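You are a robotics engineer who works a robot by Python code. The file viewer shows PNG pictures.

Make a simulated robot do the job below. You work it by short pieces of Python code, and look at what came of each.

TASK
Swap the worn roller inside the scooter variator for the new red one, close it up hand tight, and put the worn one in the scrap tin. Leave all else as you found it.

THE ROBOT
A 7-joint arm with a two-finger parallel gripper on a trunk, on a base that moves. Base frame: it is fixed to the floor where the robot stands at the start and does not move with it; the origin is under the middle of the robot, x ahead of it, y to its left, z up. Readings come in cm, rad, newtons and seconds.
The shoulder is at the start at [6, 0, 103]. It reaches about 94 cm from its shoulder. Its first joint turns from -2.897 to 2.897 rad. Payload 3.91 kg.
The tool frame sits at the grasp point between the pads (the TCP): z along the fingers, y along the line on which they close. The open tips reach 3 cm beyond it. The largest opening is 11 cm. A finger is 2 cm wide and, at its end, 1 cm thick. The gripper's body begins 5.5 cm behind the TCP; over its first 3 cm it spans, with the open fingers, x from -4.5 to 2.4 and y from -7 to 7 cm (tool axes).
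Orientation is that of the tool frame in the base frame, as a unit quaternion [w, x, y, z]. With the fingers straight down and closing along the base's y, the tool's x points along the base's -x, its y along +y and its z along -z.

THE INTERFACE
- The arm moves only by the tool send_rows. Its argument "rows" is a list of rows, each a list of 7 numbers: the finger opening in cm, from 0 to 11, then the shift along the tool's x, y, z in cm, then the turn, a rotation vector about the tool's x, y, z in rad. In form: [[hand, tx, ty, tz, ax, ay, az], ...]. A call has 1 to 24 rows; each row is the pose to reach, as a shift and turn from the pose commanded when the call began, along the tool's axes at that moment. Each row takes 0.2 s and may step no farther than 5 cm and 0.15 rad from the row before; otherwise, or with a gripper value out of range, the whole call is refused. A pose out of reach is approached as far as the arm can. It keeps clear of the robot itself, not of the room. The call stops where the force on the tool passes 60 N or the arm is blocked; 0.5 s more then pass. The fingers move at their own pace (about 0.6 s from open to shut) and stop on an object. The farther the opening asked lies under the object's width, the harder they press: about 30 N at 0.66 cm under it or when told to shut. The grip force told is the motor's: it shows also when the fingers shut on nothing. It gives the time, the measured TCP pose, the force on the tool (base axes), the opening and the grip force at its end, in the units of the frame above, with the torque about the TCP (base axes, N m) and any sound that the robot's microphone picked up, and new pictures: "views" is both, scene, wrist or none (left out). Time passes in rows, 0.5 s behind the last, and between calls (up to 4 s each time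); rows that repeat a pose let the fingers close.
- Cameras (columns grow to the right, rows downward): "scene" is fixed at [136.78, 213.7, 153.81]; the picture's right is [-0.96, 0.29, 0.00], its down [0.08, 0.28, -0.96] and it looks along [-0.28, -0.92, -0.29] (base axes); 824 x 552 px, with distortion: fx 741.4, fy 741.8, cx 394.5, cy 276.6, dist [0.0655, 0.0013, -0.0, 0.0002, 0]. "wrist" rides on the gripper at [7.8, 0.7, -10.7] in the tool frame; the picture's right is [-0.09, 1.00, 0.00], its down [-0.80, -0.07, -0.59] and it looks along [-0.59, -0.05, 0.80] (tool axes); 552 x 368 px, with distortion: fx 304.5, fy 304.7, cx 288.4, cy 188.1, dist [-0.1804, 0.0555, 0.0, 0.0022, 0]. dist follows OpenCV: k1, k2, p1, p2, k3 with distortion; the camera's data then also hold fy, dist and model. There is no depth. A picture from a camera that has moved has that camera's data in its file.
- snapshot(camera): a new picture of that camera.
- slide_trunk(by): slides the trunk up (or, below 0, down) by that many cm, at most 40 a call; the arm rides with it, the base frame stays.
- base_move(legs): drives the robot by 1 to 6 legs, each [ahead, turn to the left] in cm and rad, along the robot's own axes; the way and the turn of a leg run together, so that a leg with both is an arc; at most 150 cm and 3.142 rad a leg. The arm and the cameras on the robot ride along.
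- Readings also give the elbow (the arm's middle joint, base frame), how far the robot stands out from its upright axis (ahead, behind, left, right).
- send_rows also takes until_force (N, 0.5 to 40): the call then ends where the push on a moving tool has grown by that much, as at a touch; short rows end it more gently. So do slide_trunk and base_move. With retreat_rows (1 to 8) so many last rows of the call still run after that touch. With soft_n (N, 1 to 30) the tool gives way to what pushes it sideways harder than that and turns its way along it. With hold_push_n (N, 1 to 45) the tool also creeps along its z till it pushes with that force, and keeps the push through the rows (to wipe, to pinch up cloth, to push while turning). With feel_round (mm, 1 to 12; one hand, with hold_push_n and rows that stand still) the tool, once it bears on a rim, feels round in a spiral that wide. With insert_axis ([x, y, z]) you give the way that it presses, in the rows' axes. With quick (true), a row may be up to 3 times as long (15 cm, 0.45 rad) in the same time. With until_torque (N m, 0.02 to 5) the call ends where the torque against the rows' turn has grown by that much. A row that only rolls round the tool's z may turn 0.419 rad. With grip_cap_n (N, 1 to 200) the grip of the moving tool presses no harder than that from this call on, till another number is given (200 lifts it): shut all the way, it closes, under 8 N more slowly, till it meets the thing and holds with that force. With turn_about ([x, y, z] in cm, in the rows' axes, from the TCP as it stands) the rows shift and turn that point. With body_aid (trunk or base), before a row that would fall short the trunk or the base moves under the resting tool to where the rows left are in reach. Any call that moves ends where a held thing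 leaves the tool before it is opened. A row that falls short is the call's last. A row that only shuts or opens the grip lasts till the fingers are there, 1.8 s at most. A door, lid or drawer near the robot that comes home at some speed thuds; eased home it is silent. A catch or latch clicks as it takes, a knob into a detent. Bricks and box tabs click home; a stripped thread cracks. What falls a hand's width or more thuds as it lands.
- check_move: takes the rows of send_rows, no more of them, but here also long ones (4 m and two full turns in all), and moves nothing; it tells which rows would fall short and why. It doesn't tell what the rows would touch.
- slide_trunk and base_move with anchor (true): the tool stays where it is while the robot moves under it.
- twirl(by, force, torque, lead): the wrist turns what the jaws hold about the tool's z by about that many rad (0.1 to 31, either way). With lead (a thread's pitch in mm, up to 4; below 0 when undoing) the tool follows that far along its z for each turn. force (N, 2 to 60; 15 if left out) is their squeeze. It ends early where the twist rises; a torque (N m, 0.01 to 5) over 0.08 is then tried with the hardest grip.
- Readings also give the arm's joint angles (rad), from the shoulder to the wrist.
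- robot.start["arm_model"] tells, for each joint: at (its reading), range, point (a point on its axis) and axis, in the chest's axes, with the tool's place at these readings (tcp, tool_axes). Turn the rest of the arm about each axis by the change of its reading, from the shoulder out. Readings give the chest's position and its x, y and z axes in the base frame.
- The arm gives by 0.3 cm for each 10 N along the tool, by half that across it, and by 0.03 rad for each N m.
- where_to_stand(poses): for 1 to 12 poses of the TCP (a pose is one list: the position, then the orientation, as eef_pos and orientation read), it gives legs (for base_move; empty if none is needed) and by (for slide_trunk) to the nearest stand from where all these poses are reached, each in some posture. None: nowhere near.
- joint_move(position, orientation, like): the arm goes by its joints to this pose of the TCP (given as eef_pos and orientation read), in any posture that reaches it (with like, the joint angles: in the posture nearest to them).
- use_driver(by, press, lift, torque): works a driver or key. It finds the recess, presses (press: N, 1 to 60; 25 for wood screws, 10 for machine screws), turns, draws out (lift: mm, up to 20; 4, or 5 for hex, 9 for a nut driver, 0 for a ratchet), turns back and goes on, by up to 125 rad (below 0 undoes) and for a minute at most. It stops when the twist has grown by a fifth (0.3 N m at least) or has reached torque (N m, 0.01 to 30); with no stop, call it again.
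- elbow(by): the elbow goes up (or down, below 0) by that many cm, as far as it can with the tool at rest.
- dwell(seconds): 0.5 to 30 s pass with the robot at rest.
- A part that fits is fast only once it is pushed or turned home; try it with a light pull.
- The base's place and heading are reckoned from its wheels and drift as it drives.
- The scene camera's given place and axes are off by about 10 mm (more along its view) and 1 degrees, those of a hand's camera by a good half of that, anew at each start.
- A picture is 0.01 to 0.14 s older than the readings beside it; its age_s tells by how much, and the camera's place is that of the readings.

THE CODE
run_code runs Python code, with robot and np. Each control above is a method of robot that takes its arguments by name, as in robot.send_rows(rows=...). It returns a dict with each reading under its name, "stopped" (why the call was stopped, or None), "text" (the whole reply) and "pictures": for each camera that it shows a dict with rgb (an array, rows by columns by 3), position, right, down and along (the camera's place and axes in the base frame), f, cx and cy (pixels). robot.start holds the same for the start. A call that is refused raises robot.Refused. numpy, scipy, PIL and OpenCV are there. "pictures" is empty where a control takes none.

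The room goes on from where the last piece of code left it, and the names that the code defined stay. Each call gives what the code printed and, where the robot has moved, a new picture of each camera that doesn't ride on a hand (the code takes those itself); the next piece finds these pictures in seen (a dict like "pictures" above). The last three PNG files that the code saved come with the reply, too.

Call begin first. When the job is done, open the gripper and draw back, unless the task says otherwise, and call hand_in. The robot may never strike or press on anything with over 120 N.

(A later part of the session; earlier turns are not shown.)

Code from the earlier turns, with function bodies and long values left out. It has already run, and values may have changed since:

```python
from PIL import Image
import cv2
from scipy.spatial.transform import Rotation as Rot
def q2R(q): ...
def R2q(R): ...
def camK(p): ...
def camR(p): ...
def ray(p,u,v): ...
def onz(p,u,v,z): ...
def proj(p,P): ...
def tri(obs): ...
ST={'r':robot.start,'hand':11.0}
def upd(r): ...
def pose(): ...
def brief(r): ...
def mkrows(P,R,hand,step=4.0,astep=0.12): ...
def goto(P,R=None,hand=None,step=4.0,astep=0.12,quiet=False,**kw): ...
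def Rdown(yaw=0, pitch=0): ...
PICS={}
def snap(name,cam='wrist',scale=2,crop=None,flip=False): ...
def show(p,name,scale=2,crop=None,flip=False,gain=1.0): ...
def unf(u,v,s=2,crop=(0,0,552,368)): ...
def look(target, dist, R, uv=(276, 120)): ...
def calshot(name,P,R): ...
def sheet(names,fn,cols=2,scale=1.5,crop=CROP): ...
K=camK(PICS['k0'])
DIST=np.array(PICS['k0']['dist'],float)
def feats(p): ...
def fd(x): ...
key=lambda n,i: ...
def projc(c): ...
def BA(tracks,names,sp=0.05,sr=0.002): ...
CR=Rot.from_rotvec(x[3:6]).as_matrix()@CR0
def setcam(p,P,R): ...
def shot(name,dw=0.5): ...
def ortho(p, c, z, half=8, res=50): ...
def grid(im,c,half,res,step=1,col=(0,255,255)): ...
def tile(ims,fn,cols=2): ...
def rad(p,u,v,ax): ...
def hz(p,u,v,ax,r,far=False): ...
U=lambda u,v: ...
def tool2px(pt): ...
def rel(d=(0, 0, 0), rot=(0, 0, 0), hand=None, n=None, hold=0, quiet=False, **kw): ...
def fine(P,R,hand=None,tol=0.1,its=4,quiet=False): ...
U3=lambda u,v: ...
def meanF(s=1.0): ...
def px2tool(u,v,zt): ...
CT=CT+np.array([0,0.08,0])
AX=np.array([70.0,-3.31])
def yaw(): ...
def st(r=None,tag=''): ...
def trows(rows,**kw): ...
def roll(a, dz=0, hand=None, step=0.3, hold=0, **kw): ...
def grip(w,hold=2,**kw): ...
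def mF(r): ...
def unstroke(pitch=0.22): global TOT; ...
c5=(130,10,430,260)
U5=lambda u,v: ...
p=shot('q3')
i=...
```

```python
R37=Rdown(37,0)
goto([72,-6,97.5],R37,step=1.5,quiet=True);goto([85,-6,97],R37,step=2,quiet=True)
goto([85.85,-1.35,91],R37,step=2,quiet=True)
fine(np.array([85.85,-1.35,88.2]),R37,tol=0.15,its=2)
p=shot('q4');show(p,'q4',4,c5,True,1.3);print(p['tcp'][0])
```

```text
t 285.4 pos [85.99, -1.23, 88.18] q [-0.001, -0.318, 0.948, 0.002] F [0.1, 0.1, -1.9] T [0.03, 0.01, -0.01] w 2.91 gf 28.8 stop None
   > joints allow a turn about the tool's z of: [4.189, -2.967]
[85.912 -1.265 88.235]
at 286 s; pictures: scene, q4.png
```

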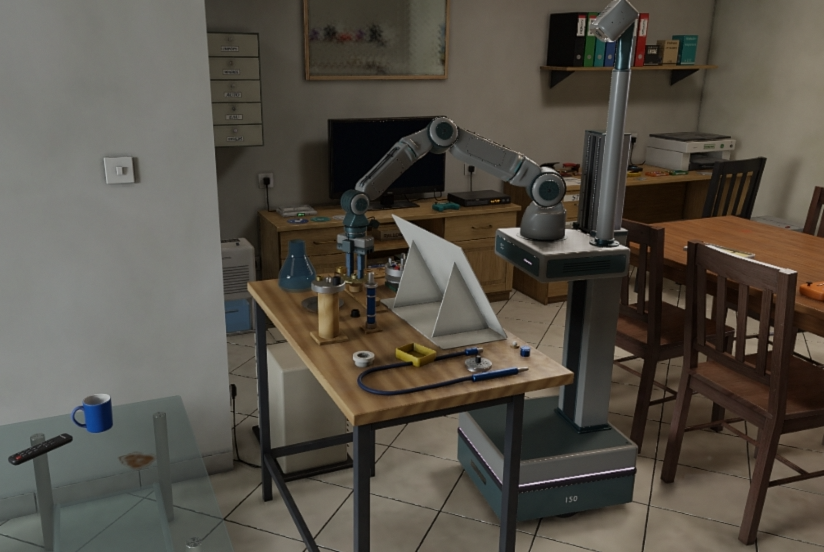

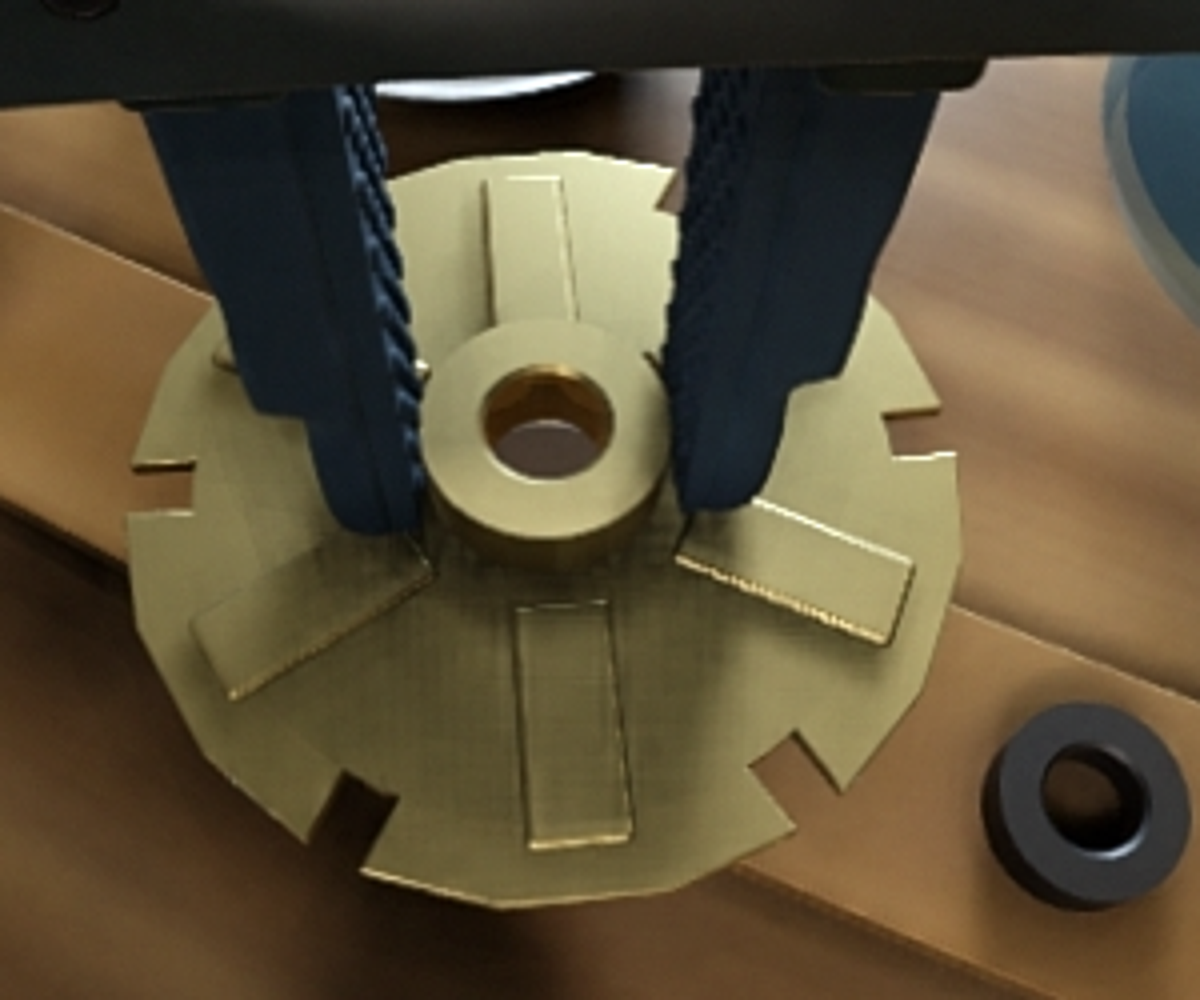

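```python
r=rel([0,0,-2.4],n=24,until_force=3.0);print(meanF());st()
p=shot('q5');print(p['tcp'][0])
```

```text
t 290.9 pos [85.94, -0.92, 86.05] q [0.0, -0.318, 0.948, 0.002] F [-0.5, 0.2, 1.2] T [-0.01, -0.03, -0.01] w 2.91 gf 28.9 stop None
   > joints allow a turn about the tool's z of: [4.189, -2.967]
[0.18 0.41 1.75]
 pos [85.93, -0.92, 86.05] yaw 37.1 F [0.2, 0.4, 1.7] T [-0.03, -0.09, 0.03] w 2.91 gf 28.2  
[85.885 -0.9   86.129]
at 292 s; pictures: scene
```

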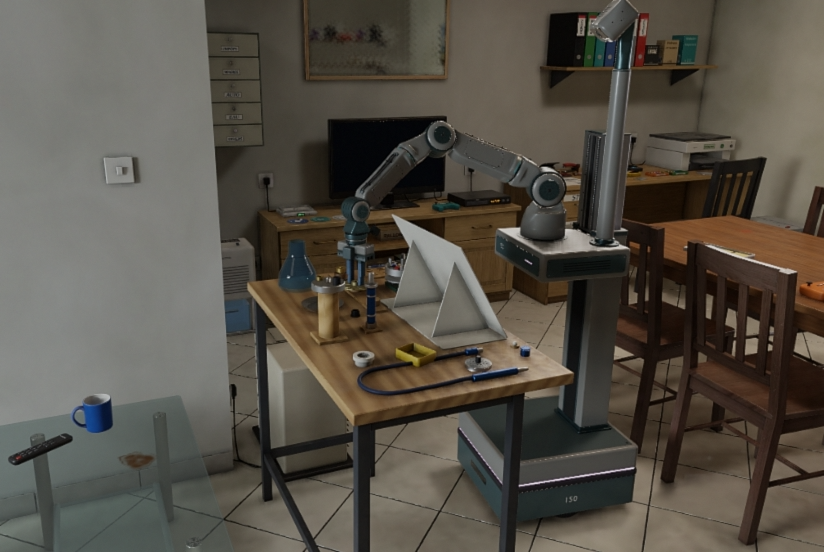

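```python
PLP=(p['tcp'][0].copy(),p['tcp'][1].copy())
rel([0,0,0.04],quiet=True)
grip(4.3,3);p=shot('q6');rel([0,0,4],quiet=True);p=shot('q7')
tile([np.array(Image.fromarray(PICS[k]['rgb']).crop((150,0,430,240)).resize((700,600),Image.BICUBIC).rotate(180)) for k in ('q6','q7')],'r.png')
goto([85,-7,99],R37,quiet=True)
R=Rdown(67,-15);P=look([70,-3.3,86],21,R,(276,110));print(P)
goto([76,-7,100],Rdown(67,0),hand=9,quiet=True)
goto(P,R)
p=shot('i1');show(p,'i1',5,(160,10,400,220),True,1.3)
```

```text
[69.699 -1.114 94.519]
t 299.0 pos [69.45, -1.03, 94.61] q [-0.109, -0.546, 0.828, -0.071] F [0.3, 0.1, -1.1] T [0.01, -0.02, 0.0] w 9.03 gf 0.0 stop None
   > joints allow a turn about the tool's z of: [5.061, -2.793]
at 299 s; pictures: scene, r.png, i1.png
```

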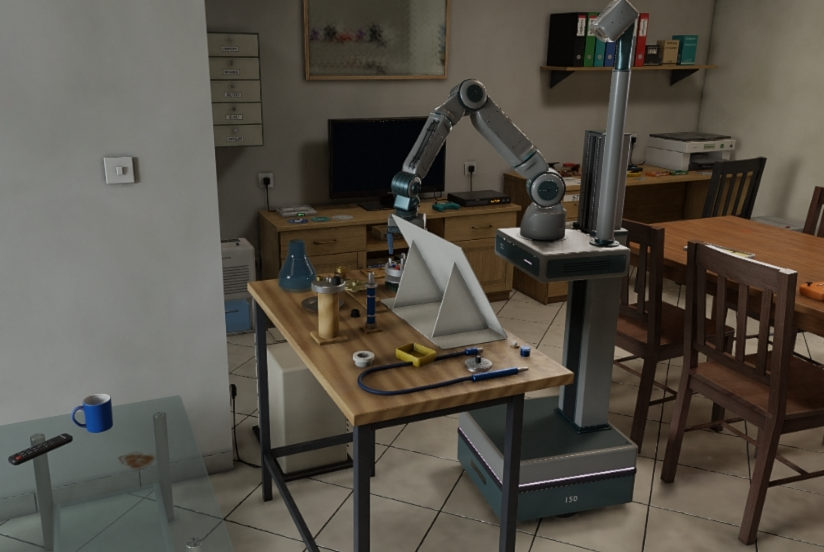

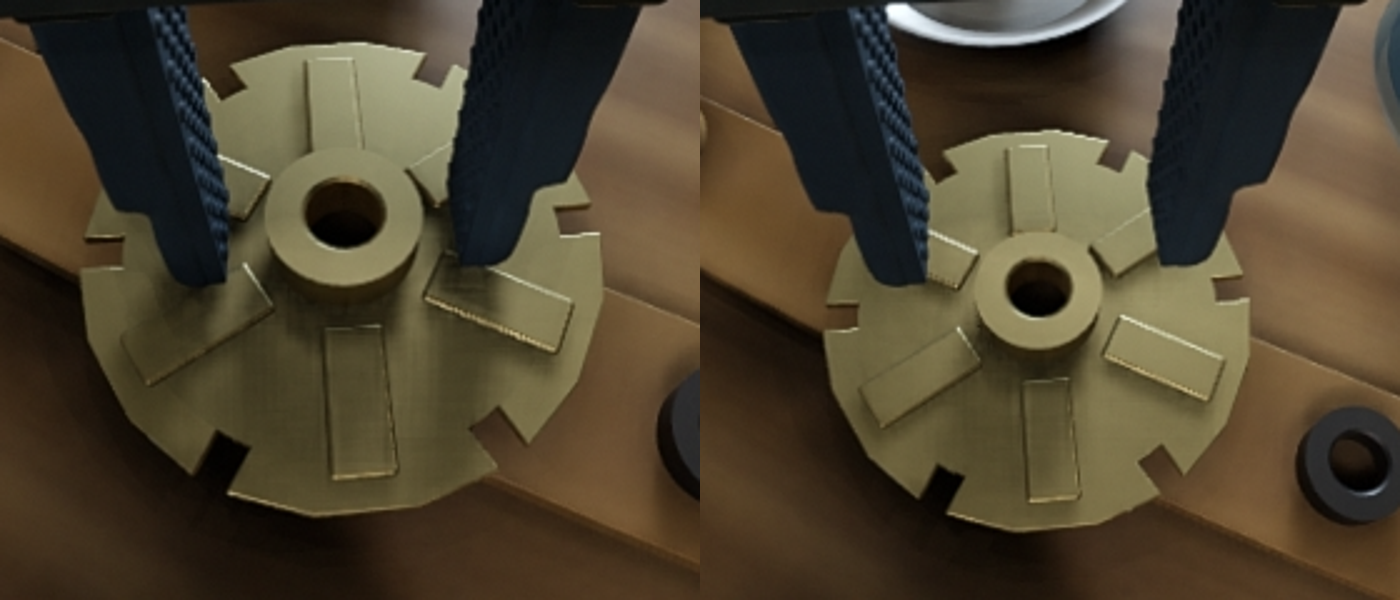

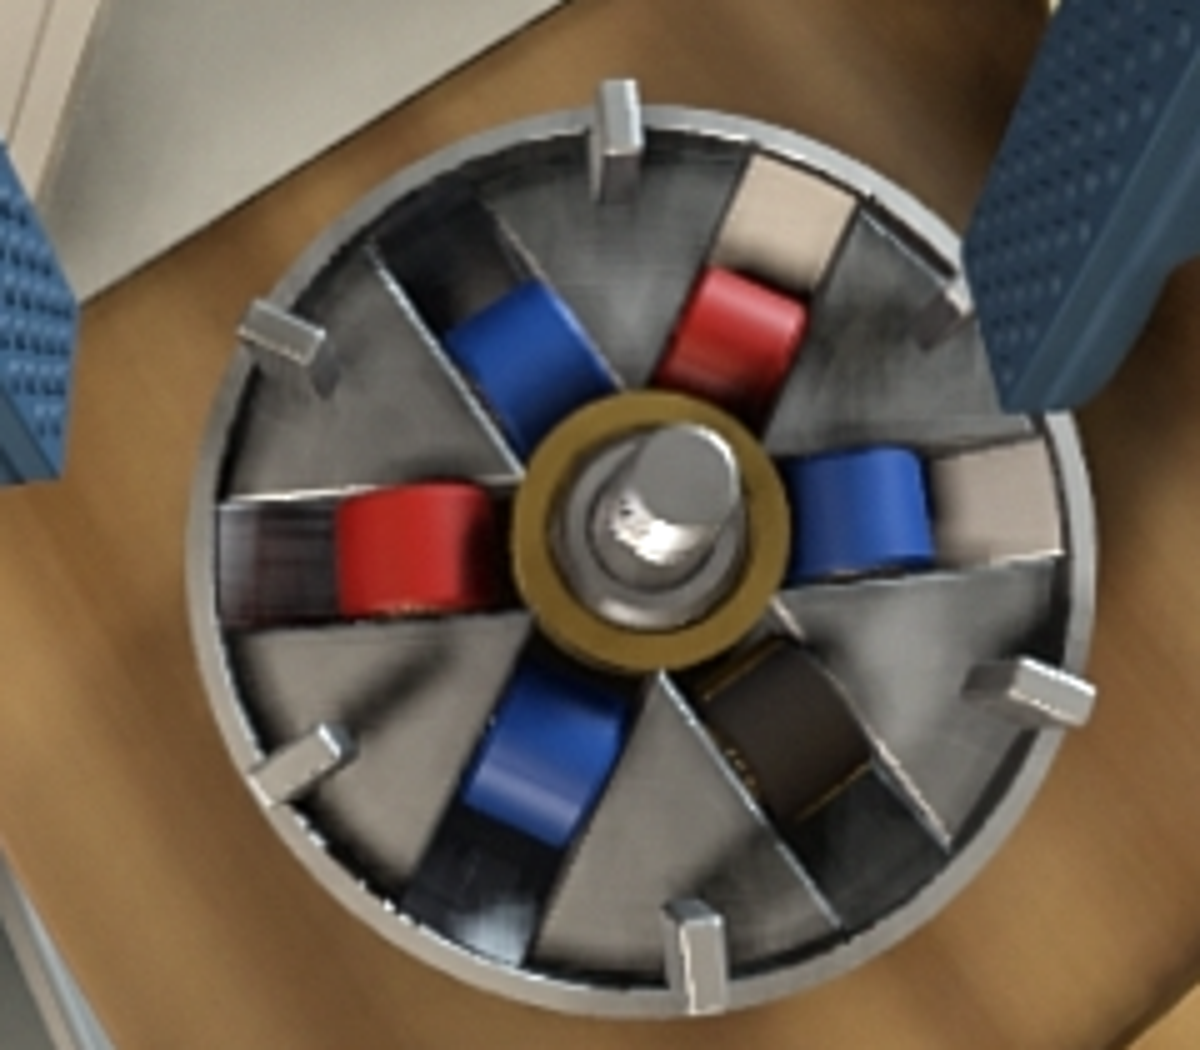

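```python
W=np.array([70.3,-6.1,86])
goto([69,-6,98],Rdown(67,0),quiet=True)
R=Rdown(97,0);P=look(W,19.5,R,(283,130));print(P);goto(P,R,quiet=True);shot('i2')
R=Rdown(97,35);P=look(W,19,R,(283,135));print(P,P+R@[0,0,3]);goto(P,R,quiet=True);shot('i3')
goto([68,-10,98],Rdown(50,20),quiet=True)
R=Rdown(7,25);P=look(W,20,R,(283,130));print(P,P+R@[0,0,3]);goto(P,R,quiet=True);shot('i4')
for n in ('i2','i3','i4'): show(PICS[n],n,6,(185,50,385,220),True,1.5)
```

```text
[69.751 -7.148 92.854]
[ 70.182 -10.589  90.546] [69.972 -8.881 88.089]
[66.082 -5.91  92.119] [67.341 -5.756 89.4  ]
at 309 s; pictures: scene, i2.png, i3.png, i4.png
```

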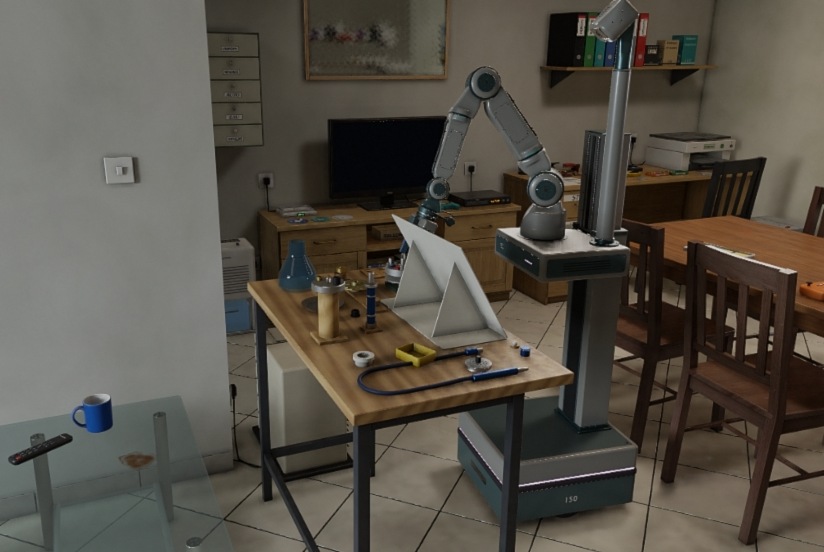

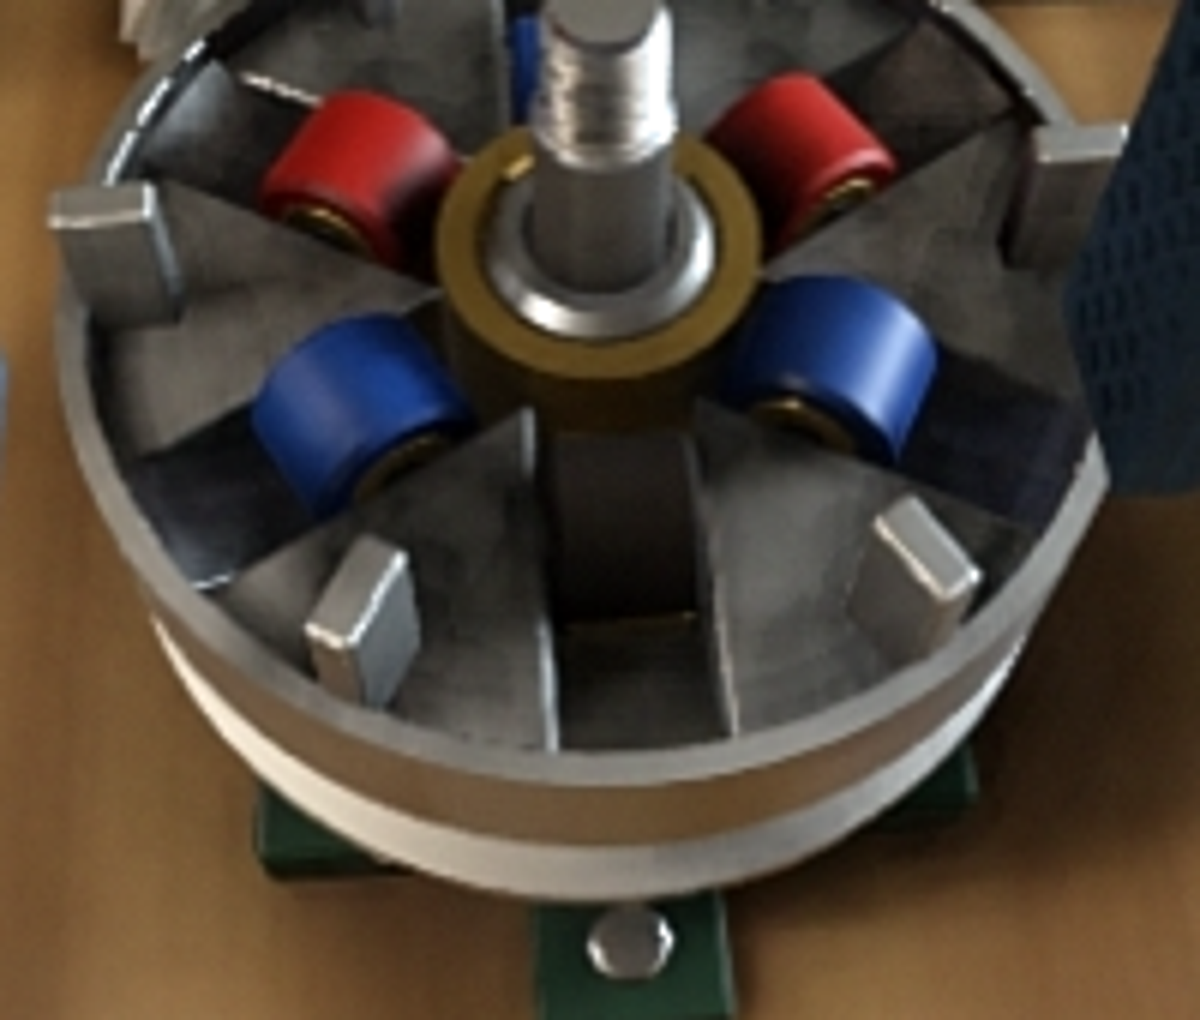

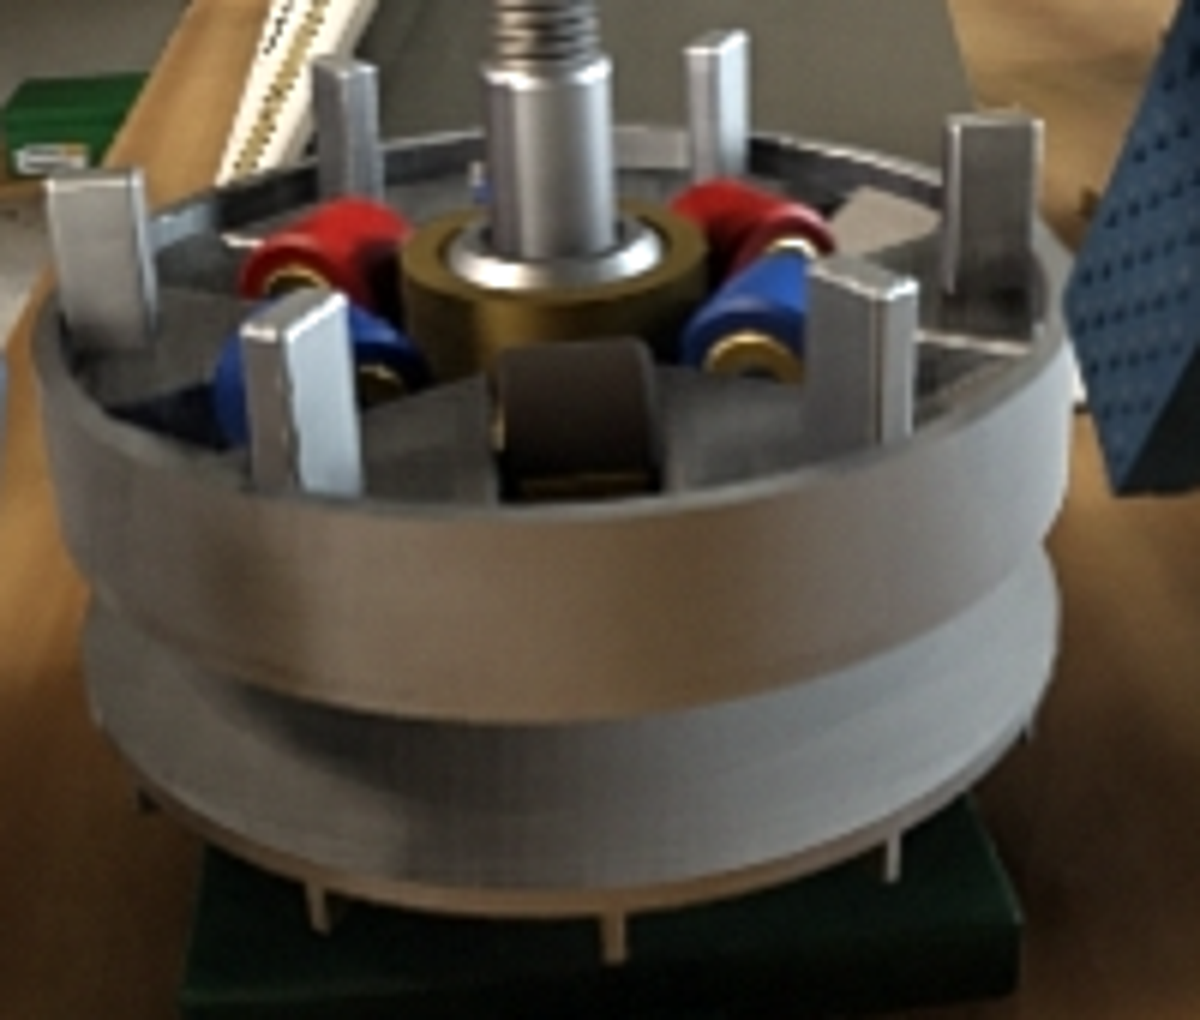

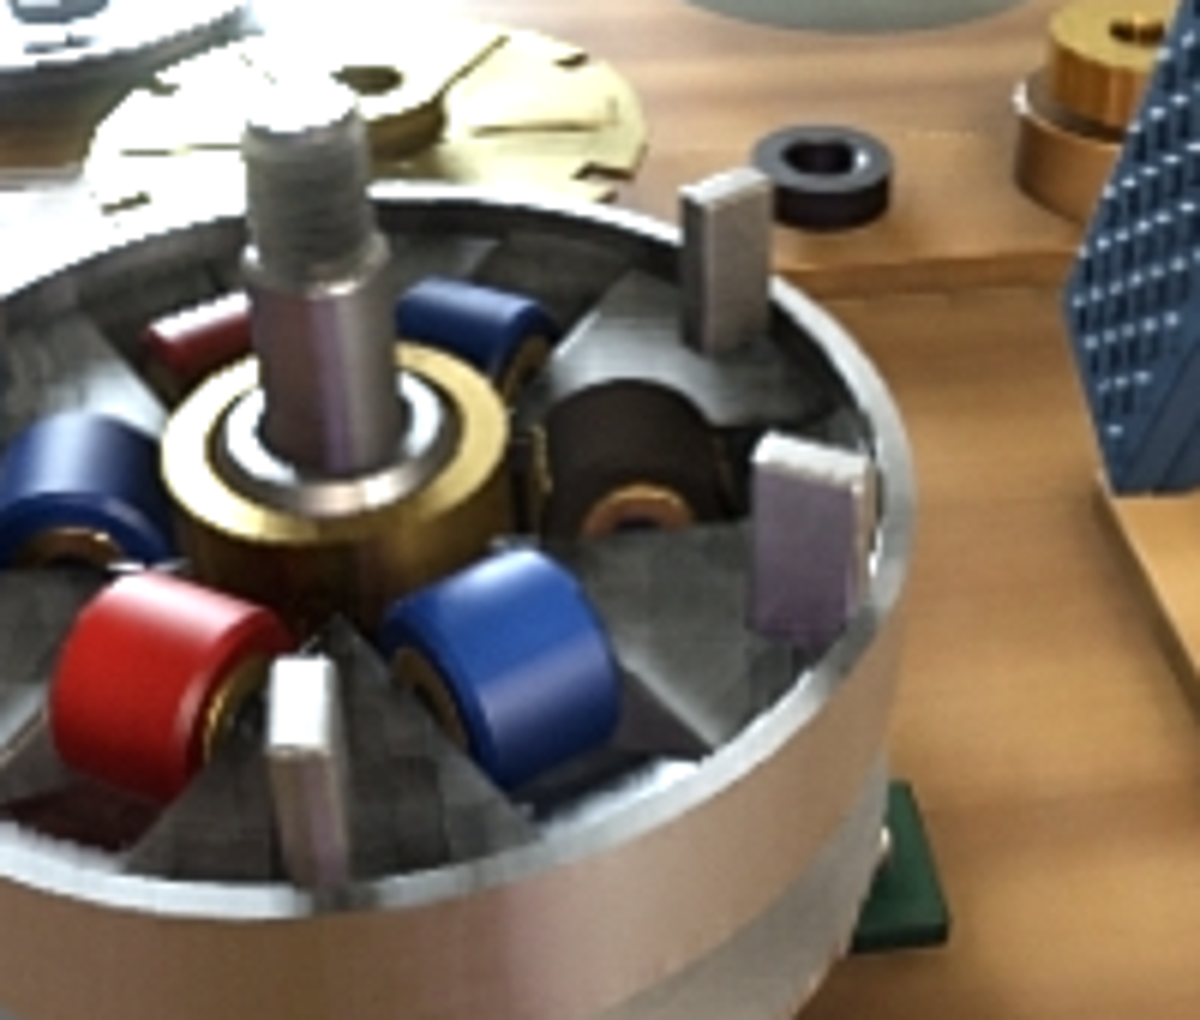

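```python
c6=(185,50,385,220);U6=lambda u,v:unf(u,v,6,c6);ci=(160,10,400,220);Ui=lambda u,v:unf(u,v,5,ci)
i1,i2,i3,i4=[PICS['i%d'%k] for k in (1,2,3,4)]
def T(name,obs):
    P,e=tri(obs);d=P[:2]-AX;print(name,P.round(2),'r %.2f ang %.1f'%(np.hypot(*d),np.degrees(np.arctan2(d[1],d[0]))),np.abs(e).max().round(1));return P
T('shaft tip',[(i1,*Ui(685,476)),(i4,*U6(302,105)),(PICS['q3'],*U5(546,313)),(PICS['p1'],*U5(540,527))])
T('post L top inner',[(i1,*Ui(690,905)),(i2,*U6(385,545)),(i3,*U6(322,294)),(i4,*U6(763,447))])
T('post L top outer',[(i1,*Ui(703,1008)),(i2,*U6(330,635)),(i3,*U6(263,330)),(i4,*U6(863,462))])
T('post R top inner',[(i1,*Ui(1015,675)),(i2,*U6(897,510)),(i3,*U6(830,262)),(i4,*U6(690,197))])
T('wedge tip L',[(i1,*Ui(661,675)),(i2,*U6(528,408)),(i3,*U6(487,372))])
T('wedge tip R',[(i1,*Ui(777,596)),(i2,*U6(697,400))])
T('wedge tip L2',[(i1,*Ui(530,622)),(i2,*U6(440,293)),(i4,*U6(338,615))])
print('finger profile')
def px2toolx(u,v,xt):
    n=cv2.undistortPointsIter(np.array([[[u,v]]],float),K,DIST,None,None,(3,100,1e-9))[0,0]
    d=CR@np.array([n[0],n[1],1.]);return CT+d*(xt-CT[0])/d[0]
for uv in [(333,533),(270,538),(245,520),(208,430),(190,421),(155,415),(108,310),(5,125),(766,503),(820,500),(845,480),(885,385),(938,368),(980,265),(1062,92)]:
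    print(uv,px2toolx(*U5(*uv),1.0).round(2))
c=AX
tile([grid(ortho(i1,c,86.0,6.5,60),c,6.5,60),grid(ortho(i2,c,86.0,6.5,60),c,6.5,60)],'o.png')
```

```text
shaft tip [69.96 -3.27 91.3 ] r 0.06 ang 137.9 2.6
post L top inner [68.16 -7.43 88.63] r 4.52 ang -114.0 1.8
post L top outer [67.79 -8.38 88.71] r 5.53 ang -113.5 2.2
post R top inner [72.81 -6.92 88.65] r 4.57 ang -52.1 1.7
wedge tip L [69.28 -4.95 86.66] r 1.79 ang -113.7 1.2
wedge tip R [71.07 -4.83 86.92] r 1.86 ang -54.8 0.5
wedge tip L2 [68.16 -3.49 86.7 ] r 1.85 ang -174.5 2.2
finger profile
(333, 533) [1.   2.65 2.7 ]
(270, 538) [1.   3.42 2.75]
(245, 520) [1.   3.62 2.22]
(208, 430) [1.   3.56 0.1 ]
(190, 421) [ 1.   3.7 -0.1]
(155, 415) [ 1.    4.02 -0.26]
(108, 310) [ 1.    3.96 -2.08]
(5, 125) [ 1.    4.05 -4.46]
(766, 503) [ 1.   -2.62  2.69]
(820, 500) [ 1.   -3.3   2.73]
(845, 480) [ 1.   -3.52  2.23]
(885, 385) [ 1.   -3.51  0.06]
(938, 368) [ 1.   -4.03 -0.21]
(980, 265) [ 1.   -3.97 -1.99]
(1062, 92) [ 1.   -4.01 -4.24]
at 309 s; pictures: o.png
```

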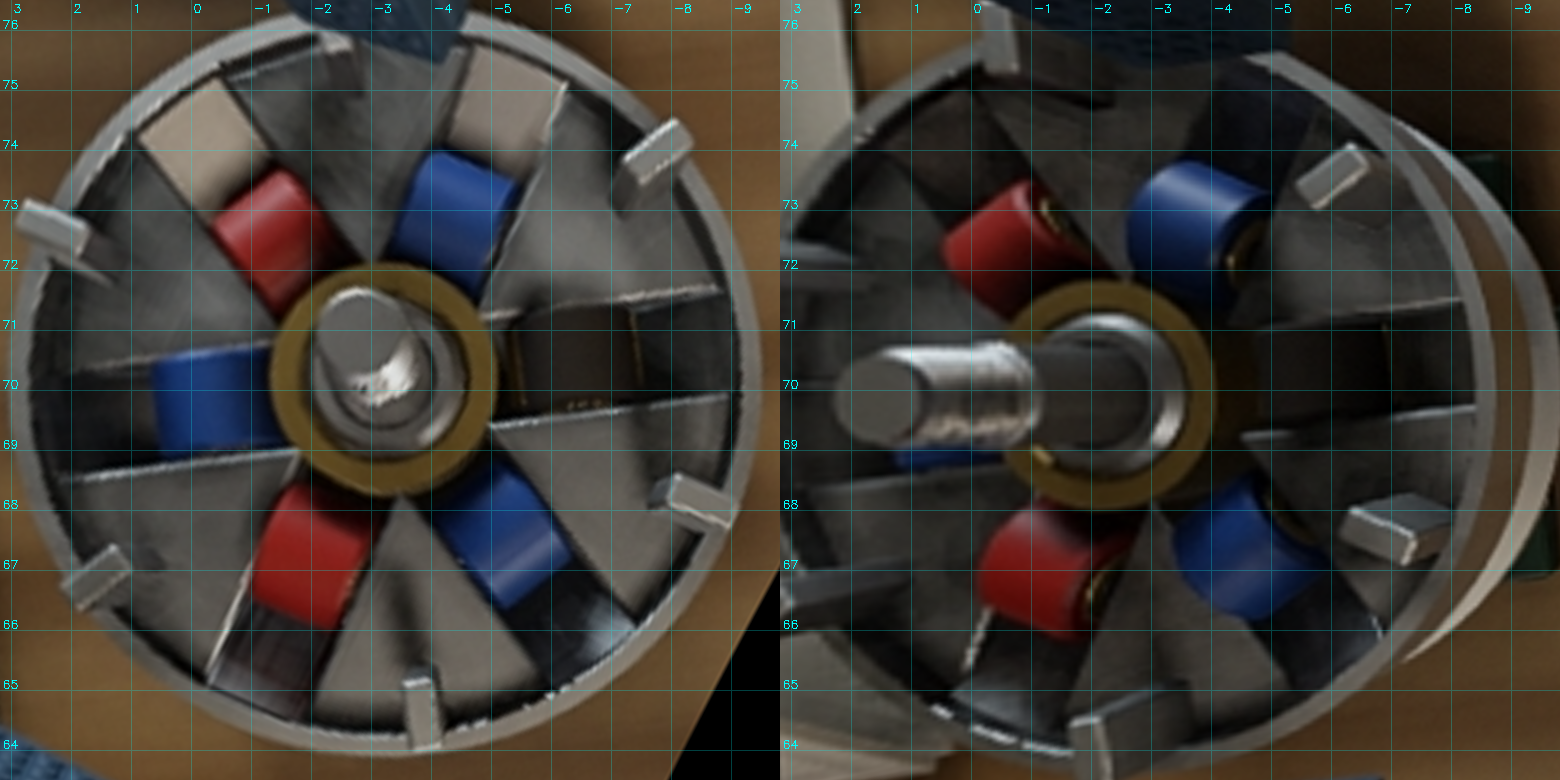

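```python
ang=np.radians(-83.3);er=np.array([np.cos(ang),np.sin(ang),0]);et=np.array([-np.sin(ang),np.cos(ang),0]);A3=np.r_[AX,0]
def loc(P): d=np.array(P)-A3;return np.array([d@er,d@et,d[2]]).round(2)
def onplane(p,u,v,n,c):
    o,d=ray(p,u,v);return o+d*((c-(o-A3)@n)/(d@n))
print('core top',loc(onplane(i4,*U6(638,486),et,-0.8)),'core L',loc(onplane(i4,*U6(583,530),et,-0.8)),'core R',loc(onplane(i4,*U6(694,520),et,-0.8)))
print('wall edge',loc(onplane(i4,*U6(560,542),et,-0.9)),loc(onplane(i4,*U6(745,524),et,-0.9)))
print('far top',loc(onplane(i4,*U6(630,380),et,0.75)))
for z in (86.5,86.7,87.0):
  print(z,'i1 worn corners',[loc(onz(i1,*Ui(*uv),z)) for uv in [(700,697),(783,640),(873,762),(790,825)]])
  print(z,'i1 blue corners',[loc(onz(i1,*Ui(*uv),z)) for uv in [(630,700),(562,845),(935,560),(795,585)]])
print('i2',[loc(onz(i2,*U6(*uv),87.4)) for uv in [(552,435),(686,432)]],[loc(onz(i2,*U6(*uv),86.7)) for uv in [(550,745),(735,735),(528,410),(697,400)]])
print('i3',[loc(onplane(i3,*U6(*uv),er,2.6)) for uv in [(503,350),(645,342)]])
for nm,P in [('postL',[68.16,-7.43,88.6]),('postR',[72.81,-6.92,88.6])]: print(nm,loc(P))
```

```text
core top [ 2.86 -0.8  87.22] core L [ 2.3  -0.8  86.71] core R [ 3.44 -0.8  86.73]
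wall edge [ 2.05 -0.9  86.65] [ 3.95 -0.9  86.71]
far top [ 2.94  0.75 87.45]
86.5 i1 worn corners [array([ 2.12, -0.59, 86.5 ]), array([ 2.15,  0.73, 86.5 ]), array([ 4.09,  0.77, 86.5 ]), array([ 4.1 , -0.58, 86.5 ])]
86.5 i1 blue corners [array([ 1.63, -1.36, 86.5 ]), array([ 2.63, -3.1 , 86.5 ]), array([ 2.5 ,  3.04, 86.5 ]), array([ 1.66,  1.28, 86.5 ])]
86.7 i1 worn corners [array([ 2.11, -0.62, 86.7 ]), array([ 2.14,  0.69, 86.7 ]), array([ 4.06,  0.73, 86.7 ]), array([ 4.07, -0.6 , 86.7 ])]
86.7 i1 blue corners [array([ 1.62, -1.37, 86.7 ]), array([ 2.61, -3.1 , 86.7 ]), array([ 2.49,  2.98, 86.7 ]), array([ 1.66,  1.24, 86.7 ])]
87.0 i1 worn corners [array([ 2.09, -0.65, 87.  ]), array([ 2.13,  0.64, 87.  ]), array([ 4.02,  0.68, 87.  ]), array([ 4.02, -0.64, 87.  ])]
87.0 i1 blue corners [array([ 1.62, -1.4 , 87.  ]), array([ 2.59, -3.09, 87.  ]), array([ 2.47,  2.9 , 87.  ]), array([ 1.65,  1.18, 87.  ])]
i2 [array([ 2.21, -0.71, 87.4 ]), array([ 2.27,  0.64, 87.4 ])] [array([ 5.2 , -0.92, 86.7 ]), array([ 5.23,  0.85, 86.7 ]), array([ 1.51, -0.92, 86.7 ]), array([ 1.52,  0.88, 86.7 ])]
i3 [array([ 2.6 , -0.76, 87.31]), array([ 2.6,  0.7, 87.3])]
postL [ 3.88 -2.31 88.6 ]
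postR [ 3.91  2.37 88.6 ]
at 309 s; pictures: none, as the robot has not moved
```

```python
p0,R0=pose();goto(p0+[0,0,5],R0,quiet=True)
RW=Rdown(96.7,0);PW=A3+3.2*er
goto([PW[0],PW[1]-1,97],RW,hand=2.05,quiet=True)
fine(PW+[0,0,93.5],RW,hand=2.05,tol=0.12,its=2)
r=rel([0,0,-1.3],n=4,hold=1,quiet=True)
c7=(195,60,385,220)
def overlay(p,name,crop=c7,s=7,gain=1.5,off=(0,0,0),extra=None):
    im=np.clip(p['rgb'].astype(float)*gain,0,255).astype(np.uint8)[crop[1]:crop[3],crop[0]:crop[2]]
    im=cv2.resize(im,None,fx=s,fy=s,interpolation=cv2.INTER_CUBIC)
    def dr(P,col,closed=True):
        uv=(projc((np.array(P)+off-p['position'])@camR(p))+0.5-crop[:2])*s
        cv2.polylines(im,[uv.round().astype(np.int32)],closed,col,1,cv2.LINE_AA)
    th=np.linspace(0,2*np.pi,60)
    for rr,z in ((1.8,87.6),(0.53,91.3),(5.9,87.1)): dr(A3+np.c_[rr*np.cos(th),rr*np.sin(th),np.full(60,z)],(0,255,255))
    for k in range(6):
        a=ang+np.radians(30+60*k);u=np.array([np.cos(a),np.sin(a),0]);v=np.array([-u[1],u[0],0])
        dr([A3+rr*u+t*v+[0,0,88.65] for rr,t in ((4.55,-.22),(5.6,-.22),(5.6,.22),(4.55,.22))],(0,255,0))
    for t in (-0.9,0.9): dr([A3+rr*er+t*et+[0,0,86.7] for rr in (1.55,5.3)],(255,255,0),False)
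    if extra:
        for P in extra: dr(P,(255,0,255))
    Image.fromarray(im).rotate(180).save(name+'.png')
p=shot('w1');overlay(p,'w1');print(loc(p['tcp'][0]),yaw(),ST['r']['gripper_width'],Rot.from_matrix(p['tcp'][1]@RW.T).as_rotvec())
```

```text
t 314.3 pos [70.4, -6.57, 93.41] q [-0.003, 0.746, -0.666, 0.002] F [0.3, -0.4, 0.4] T [0.0, 0.03, 0.0] w 2.04 gf 0.1 stop None
   > joints allow a turn about the tool's z of: [5.76, -2.094]
[ 3.41  0.07 92.16] 96.32391050772691 2.04 [ 0.001 -0.007 -0.006]
at 316 s; pictures: scene, w1.png
```

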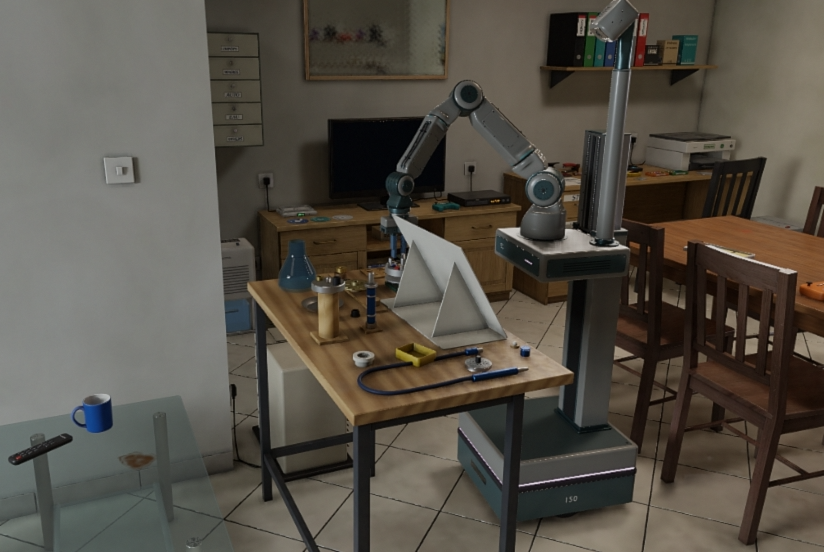

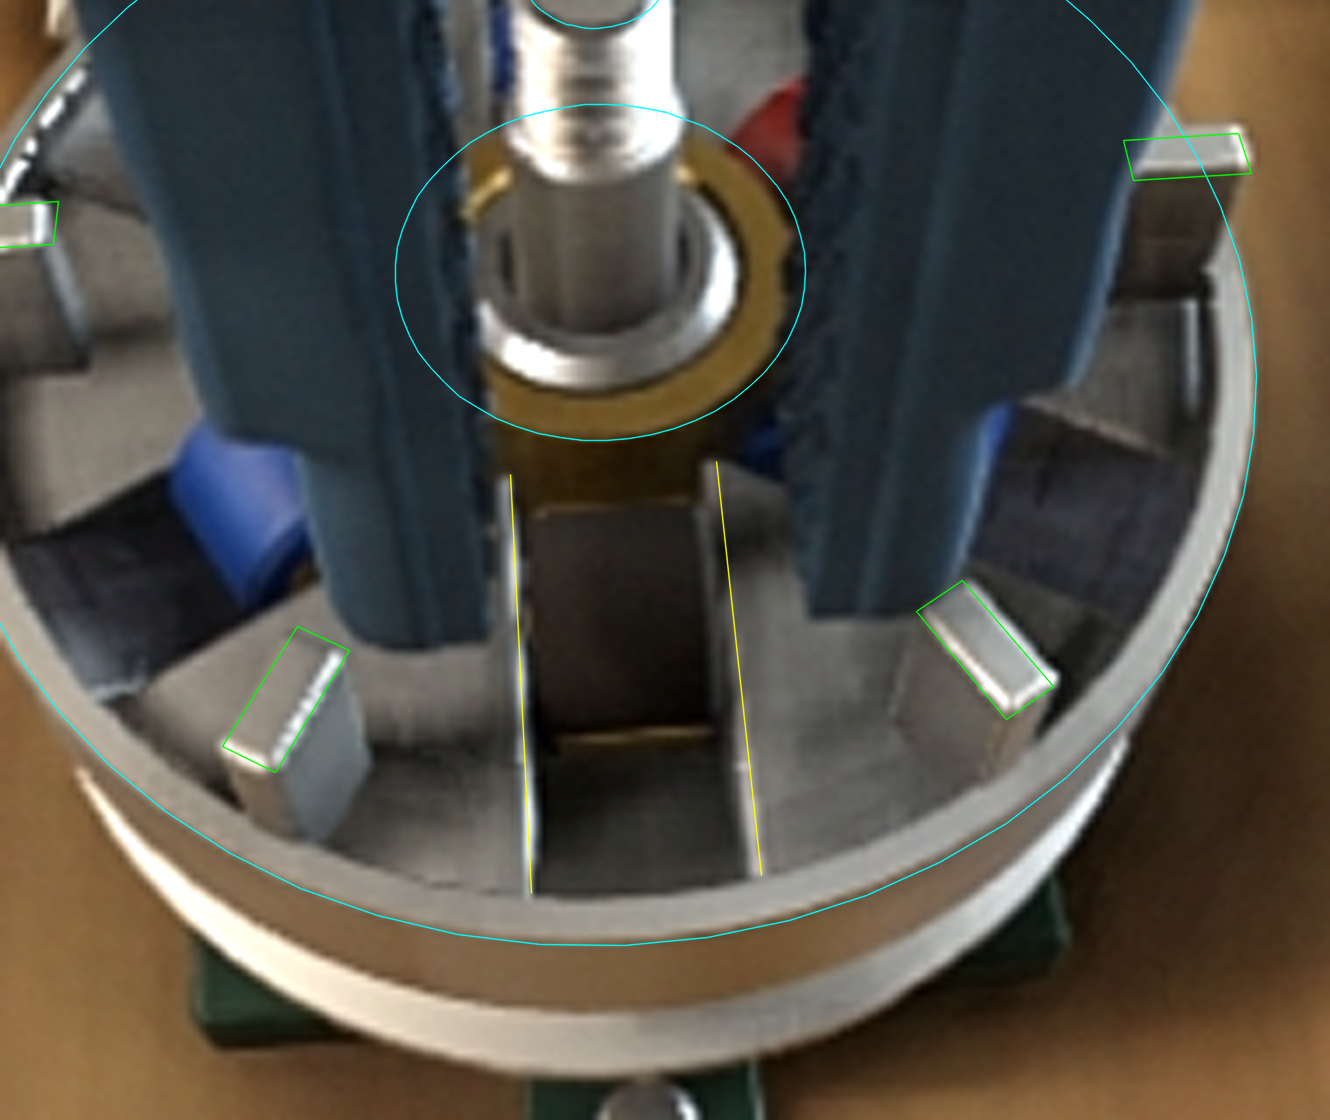

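```python
def servo(Pxy,z,name,gain=0.8,uf=2.5,n=None):
    p=shot(name,0.5);P=p['tcp'][0]
    d=np.r_[(np.array(Pxy[:2])-P[:2])*gain,z-P[2]]
    r=rel(d,n=n or max(2,int(np.ceil(np.linalg.norm(d)/0.12))),until_force=uf,quiet=True)
    F=meanF(0.6);p=shot(name,0);print(name,loc(p['tcp'][0]),p['tcp'][0].round(2),'yaw %.1f'%yaw(),F,r['stopped'])
    return r,F
for z in (91.9,91.3,90.7):
    r,F=servo(PW,z,'w2')
    if r['stopped']: break
overlay(PICS['w2'],'w2')
```

```text
w2 [ 3.2  -0.04 92.01] [70.34 -6.49 92.01] yaw 96.5 [ 0.02  0.07 -0.07] None
w2 [ 3.11 -0.06 91.41] [70.31 -6.41 91.41] yaw 96.5 [-0.33  0.2  -0.38] None
w2 [ 3.32 -0.12 90.64] [70.27 -6.62 90.64] yaw 96.3 [0.78 1.38 1.14] None
at 324 s; pictures: scene, w2.png
```

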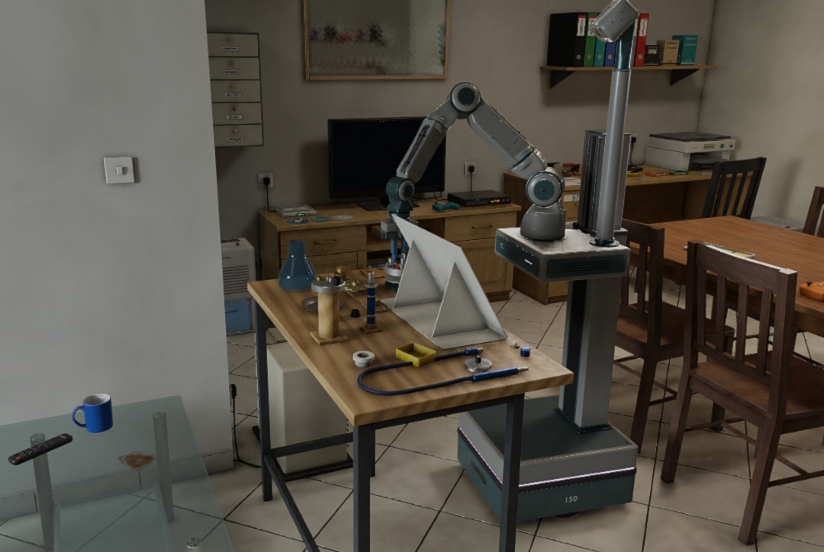

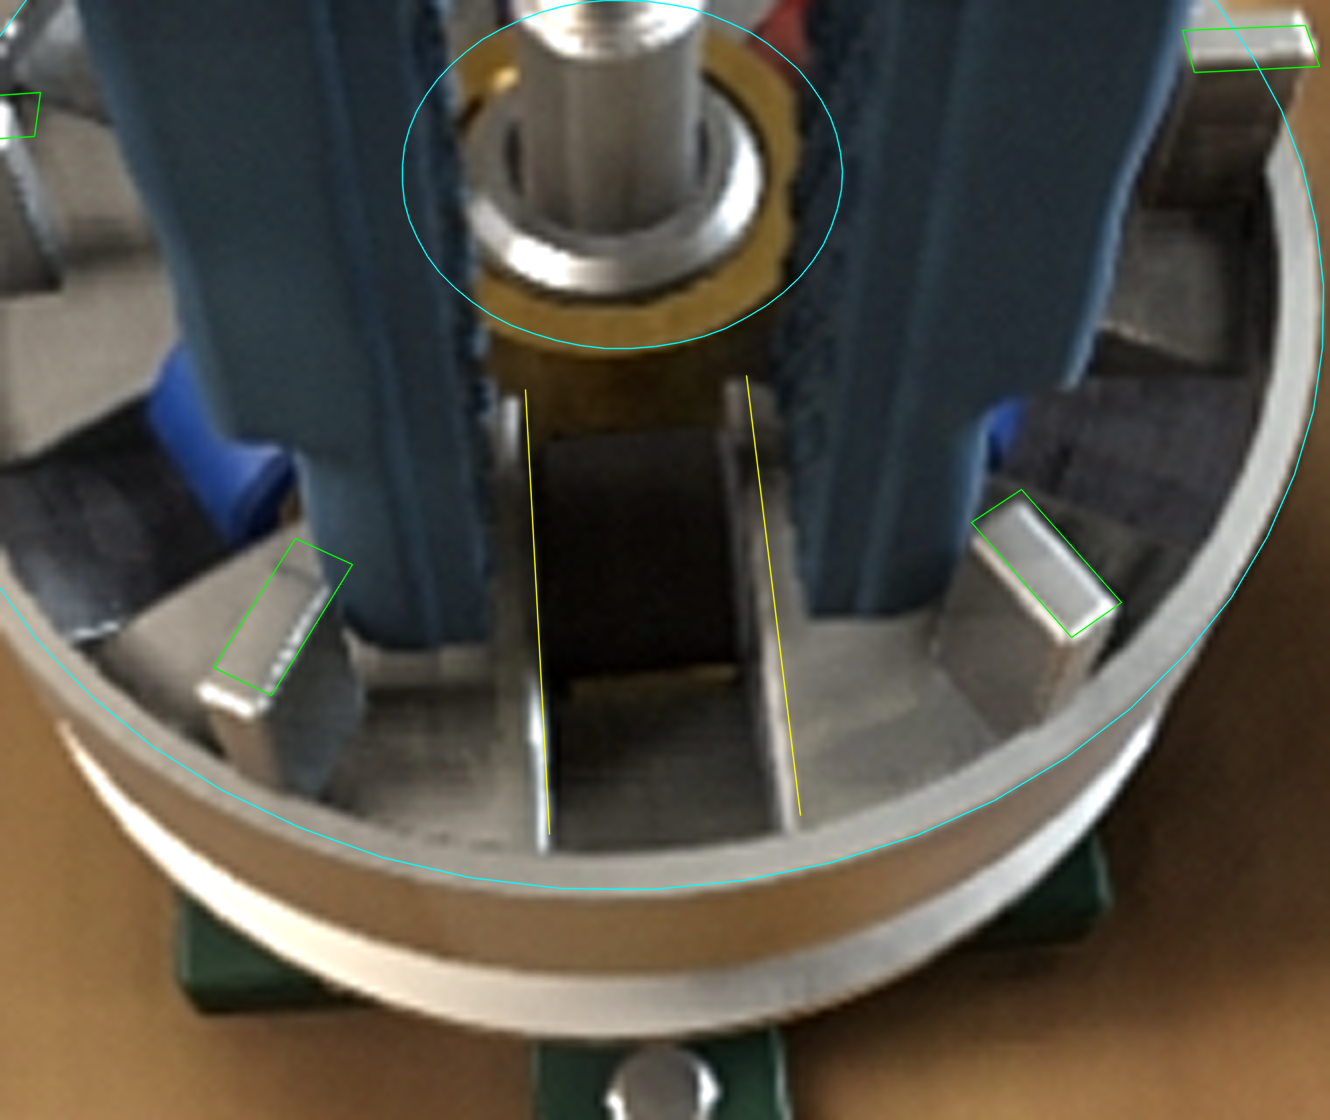

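```python
r=rel(-0.13*er+0.05*et,hold=1,quiet=True);print(meanF(0.6))
for k in range(3):
    r=rel([0,0,-0.27],n=3,until_force=2.5,quiet=True);F=meanF(0.6);p=shot('w3',0);print(loc(p['tcp'][0]),F,r['stopped'])
    if r['stopped']: break
overlay(PICS['w3'],'w3')
```

```text
[-0.04 -0.06  0.17]
[ 3.15  0.09 90.33] [-0.13  0.01  0.12] None
[ 3.23  0.05 90.15] [0.09 0.35 0.02] None
[ 3.17  0.03 89.9 ] [ 0.18 -0.28 -0.28] None
at 330 s; pictures: scene, w3.png
```

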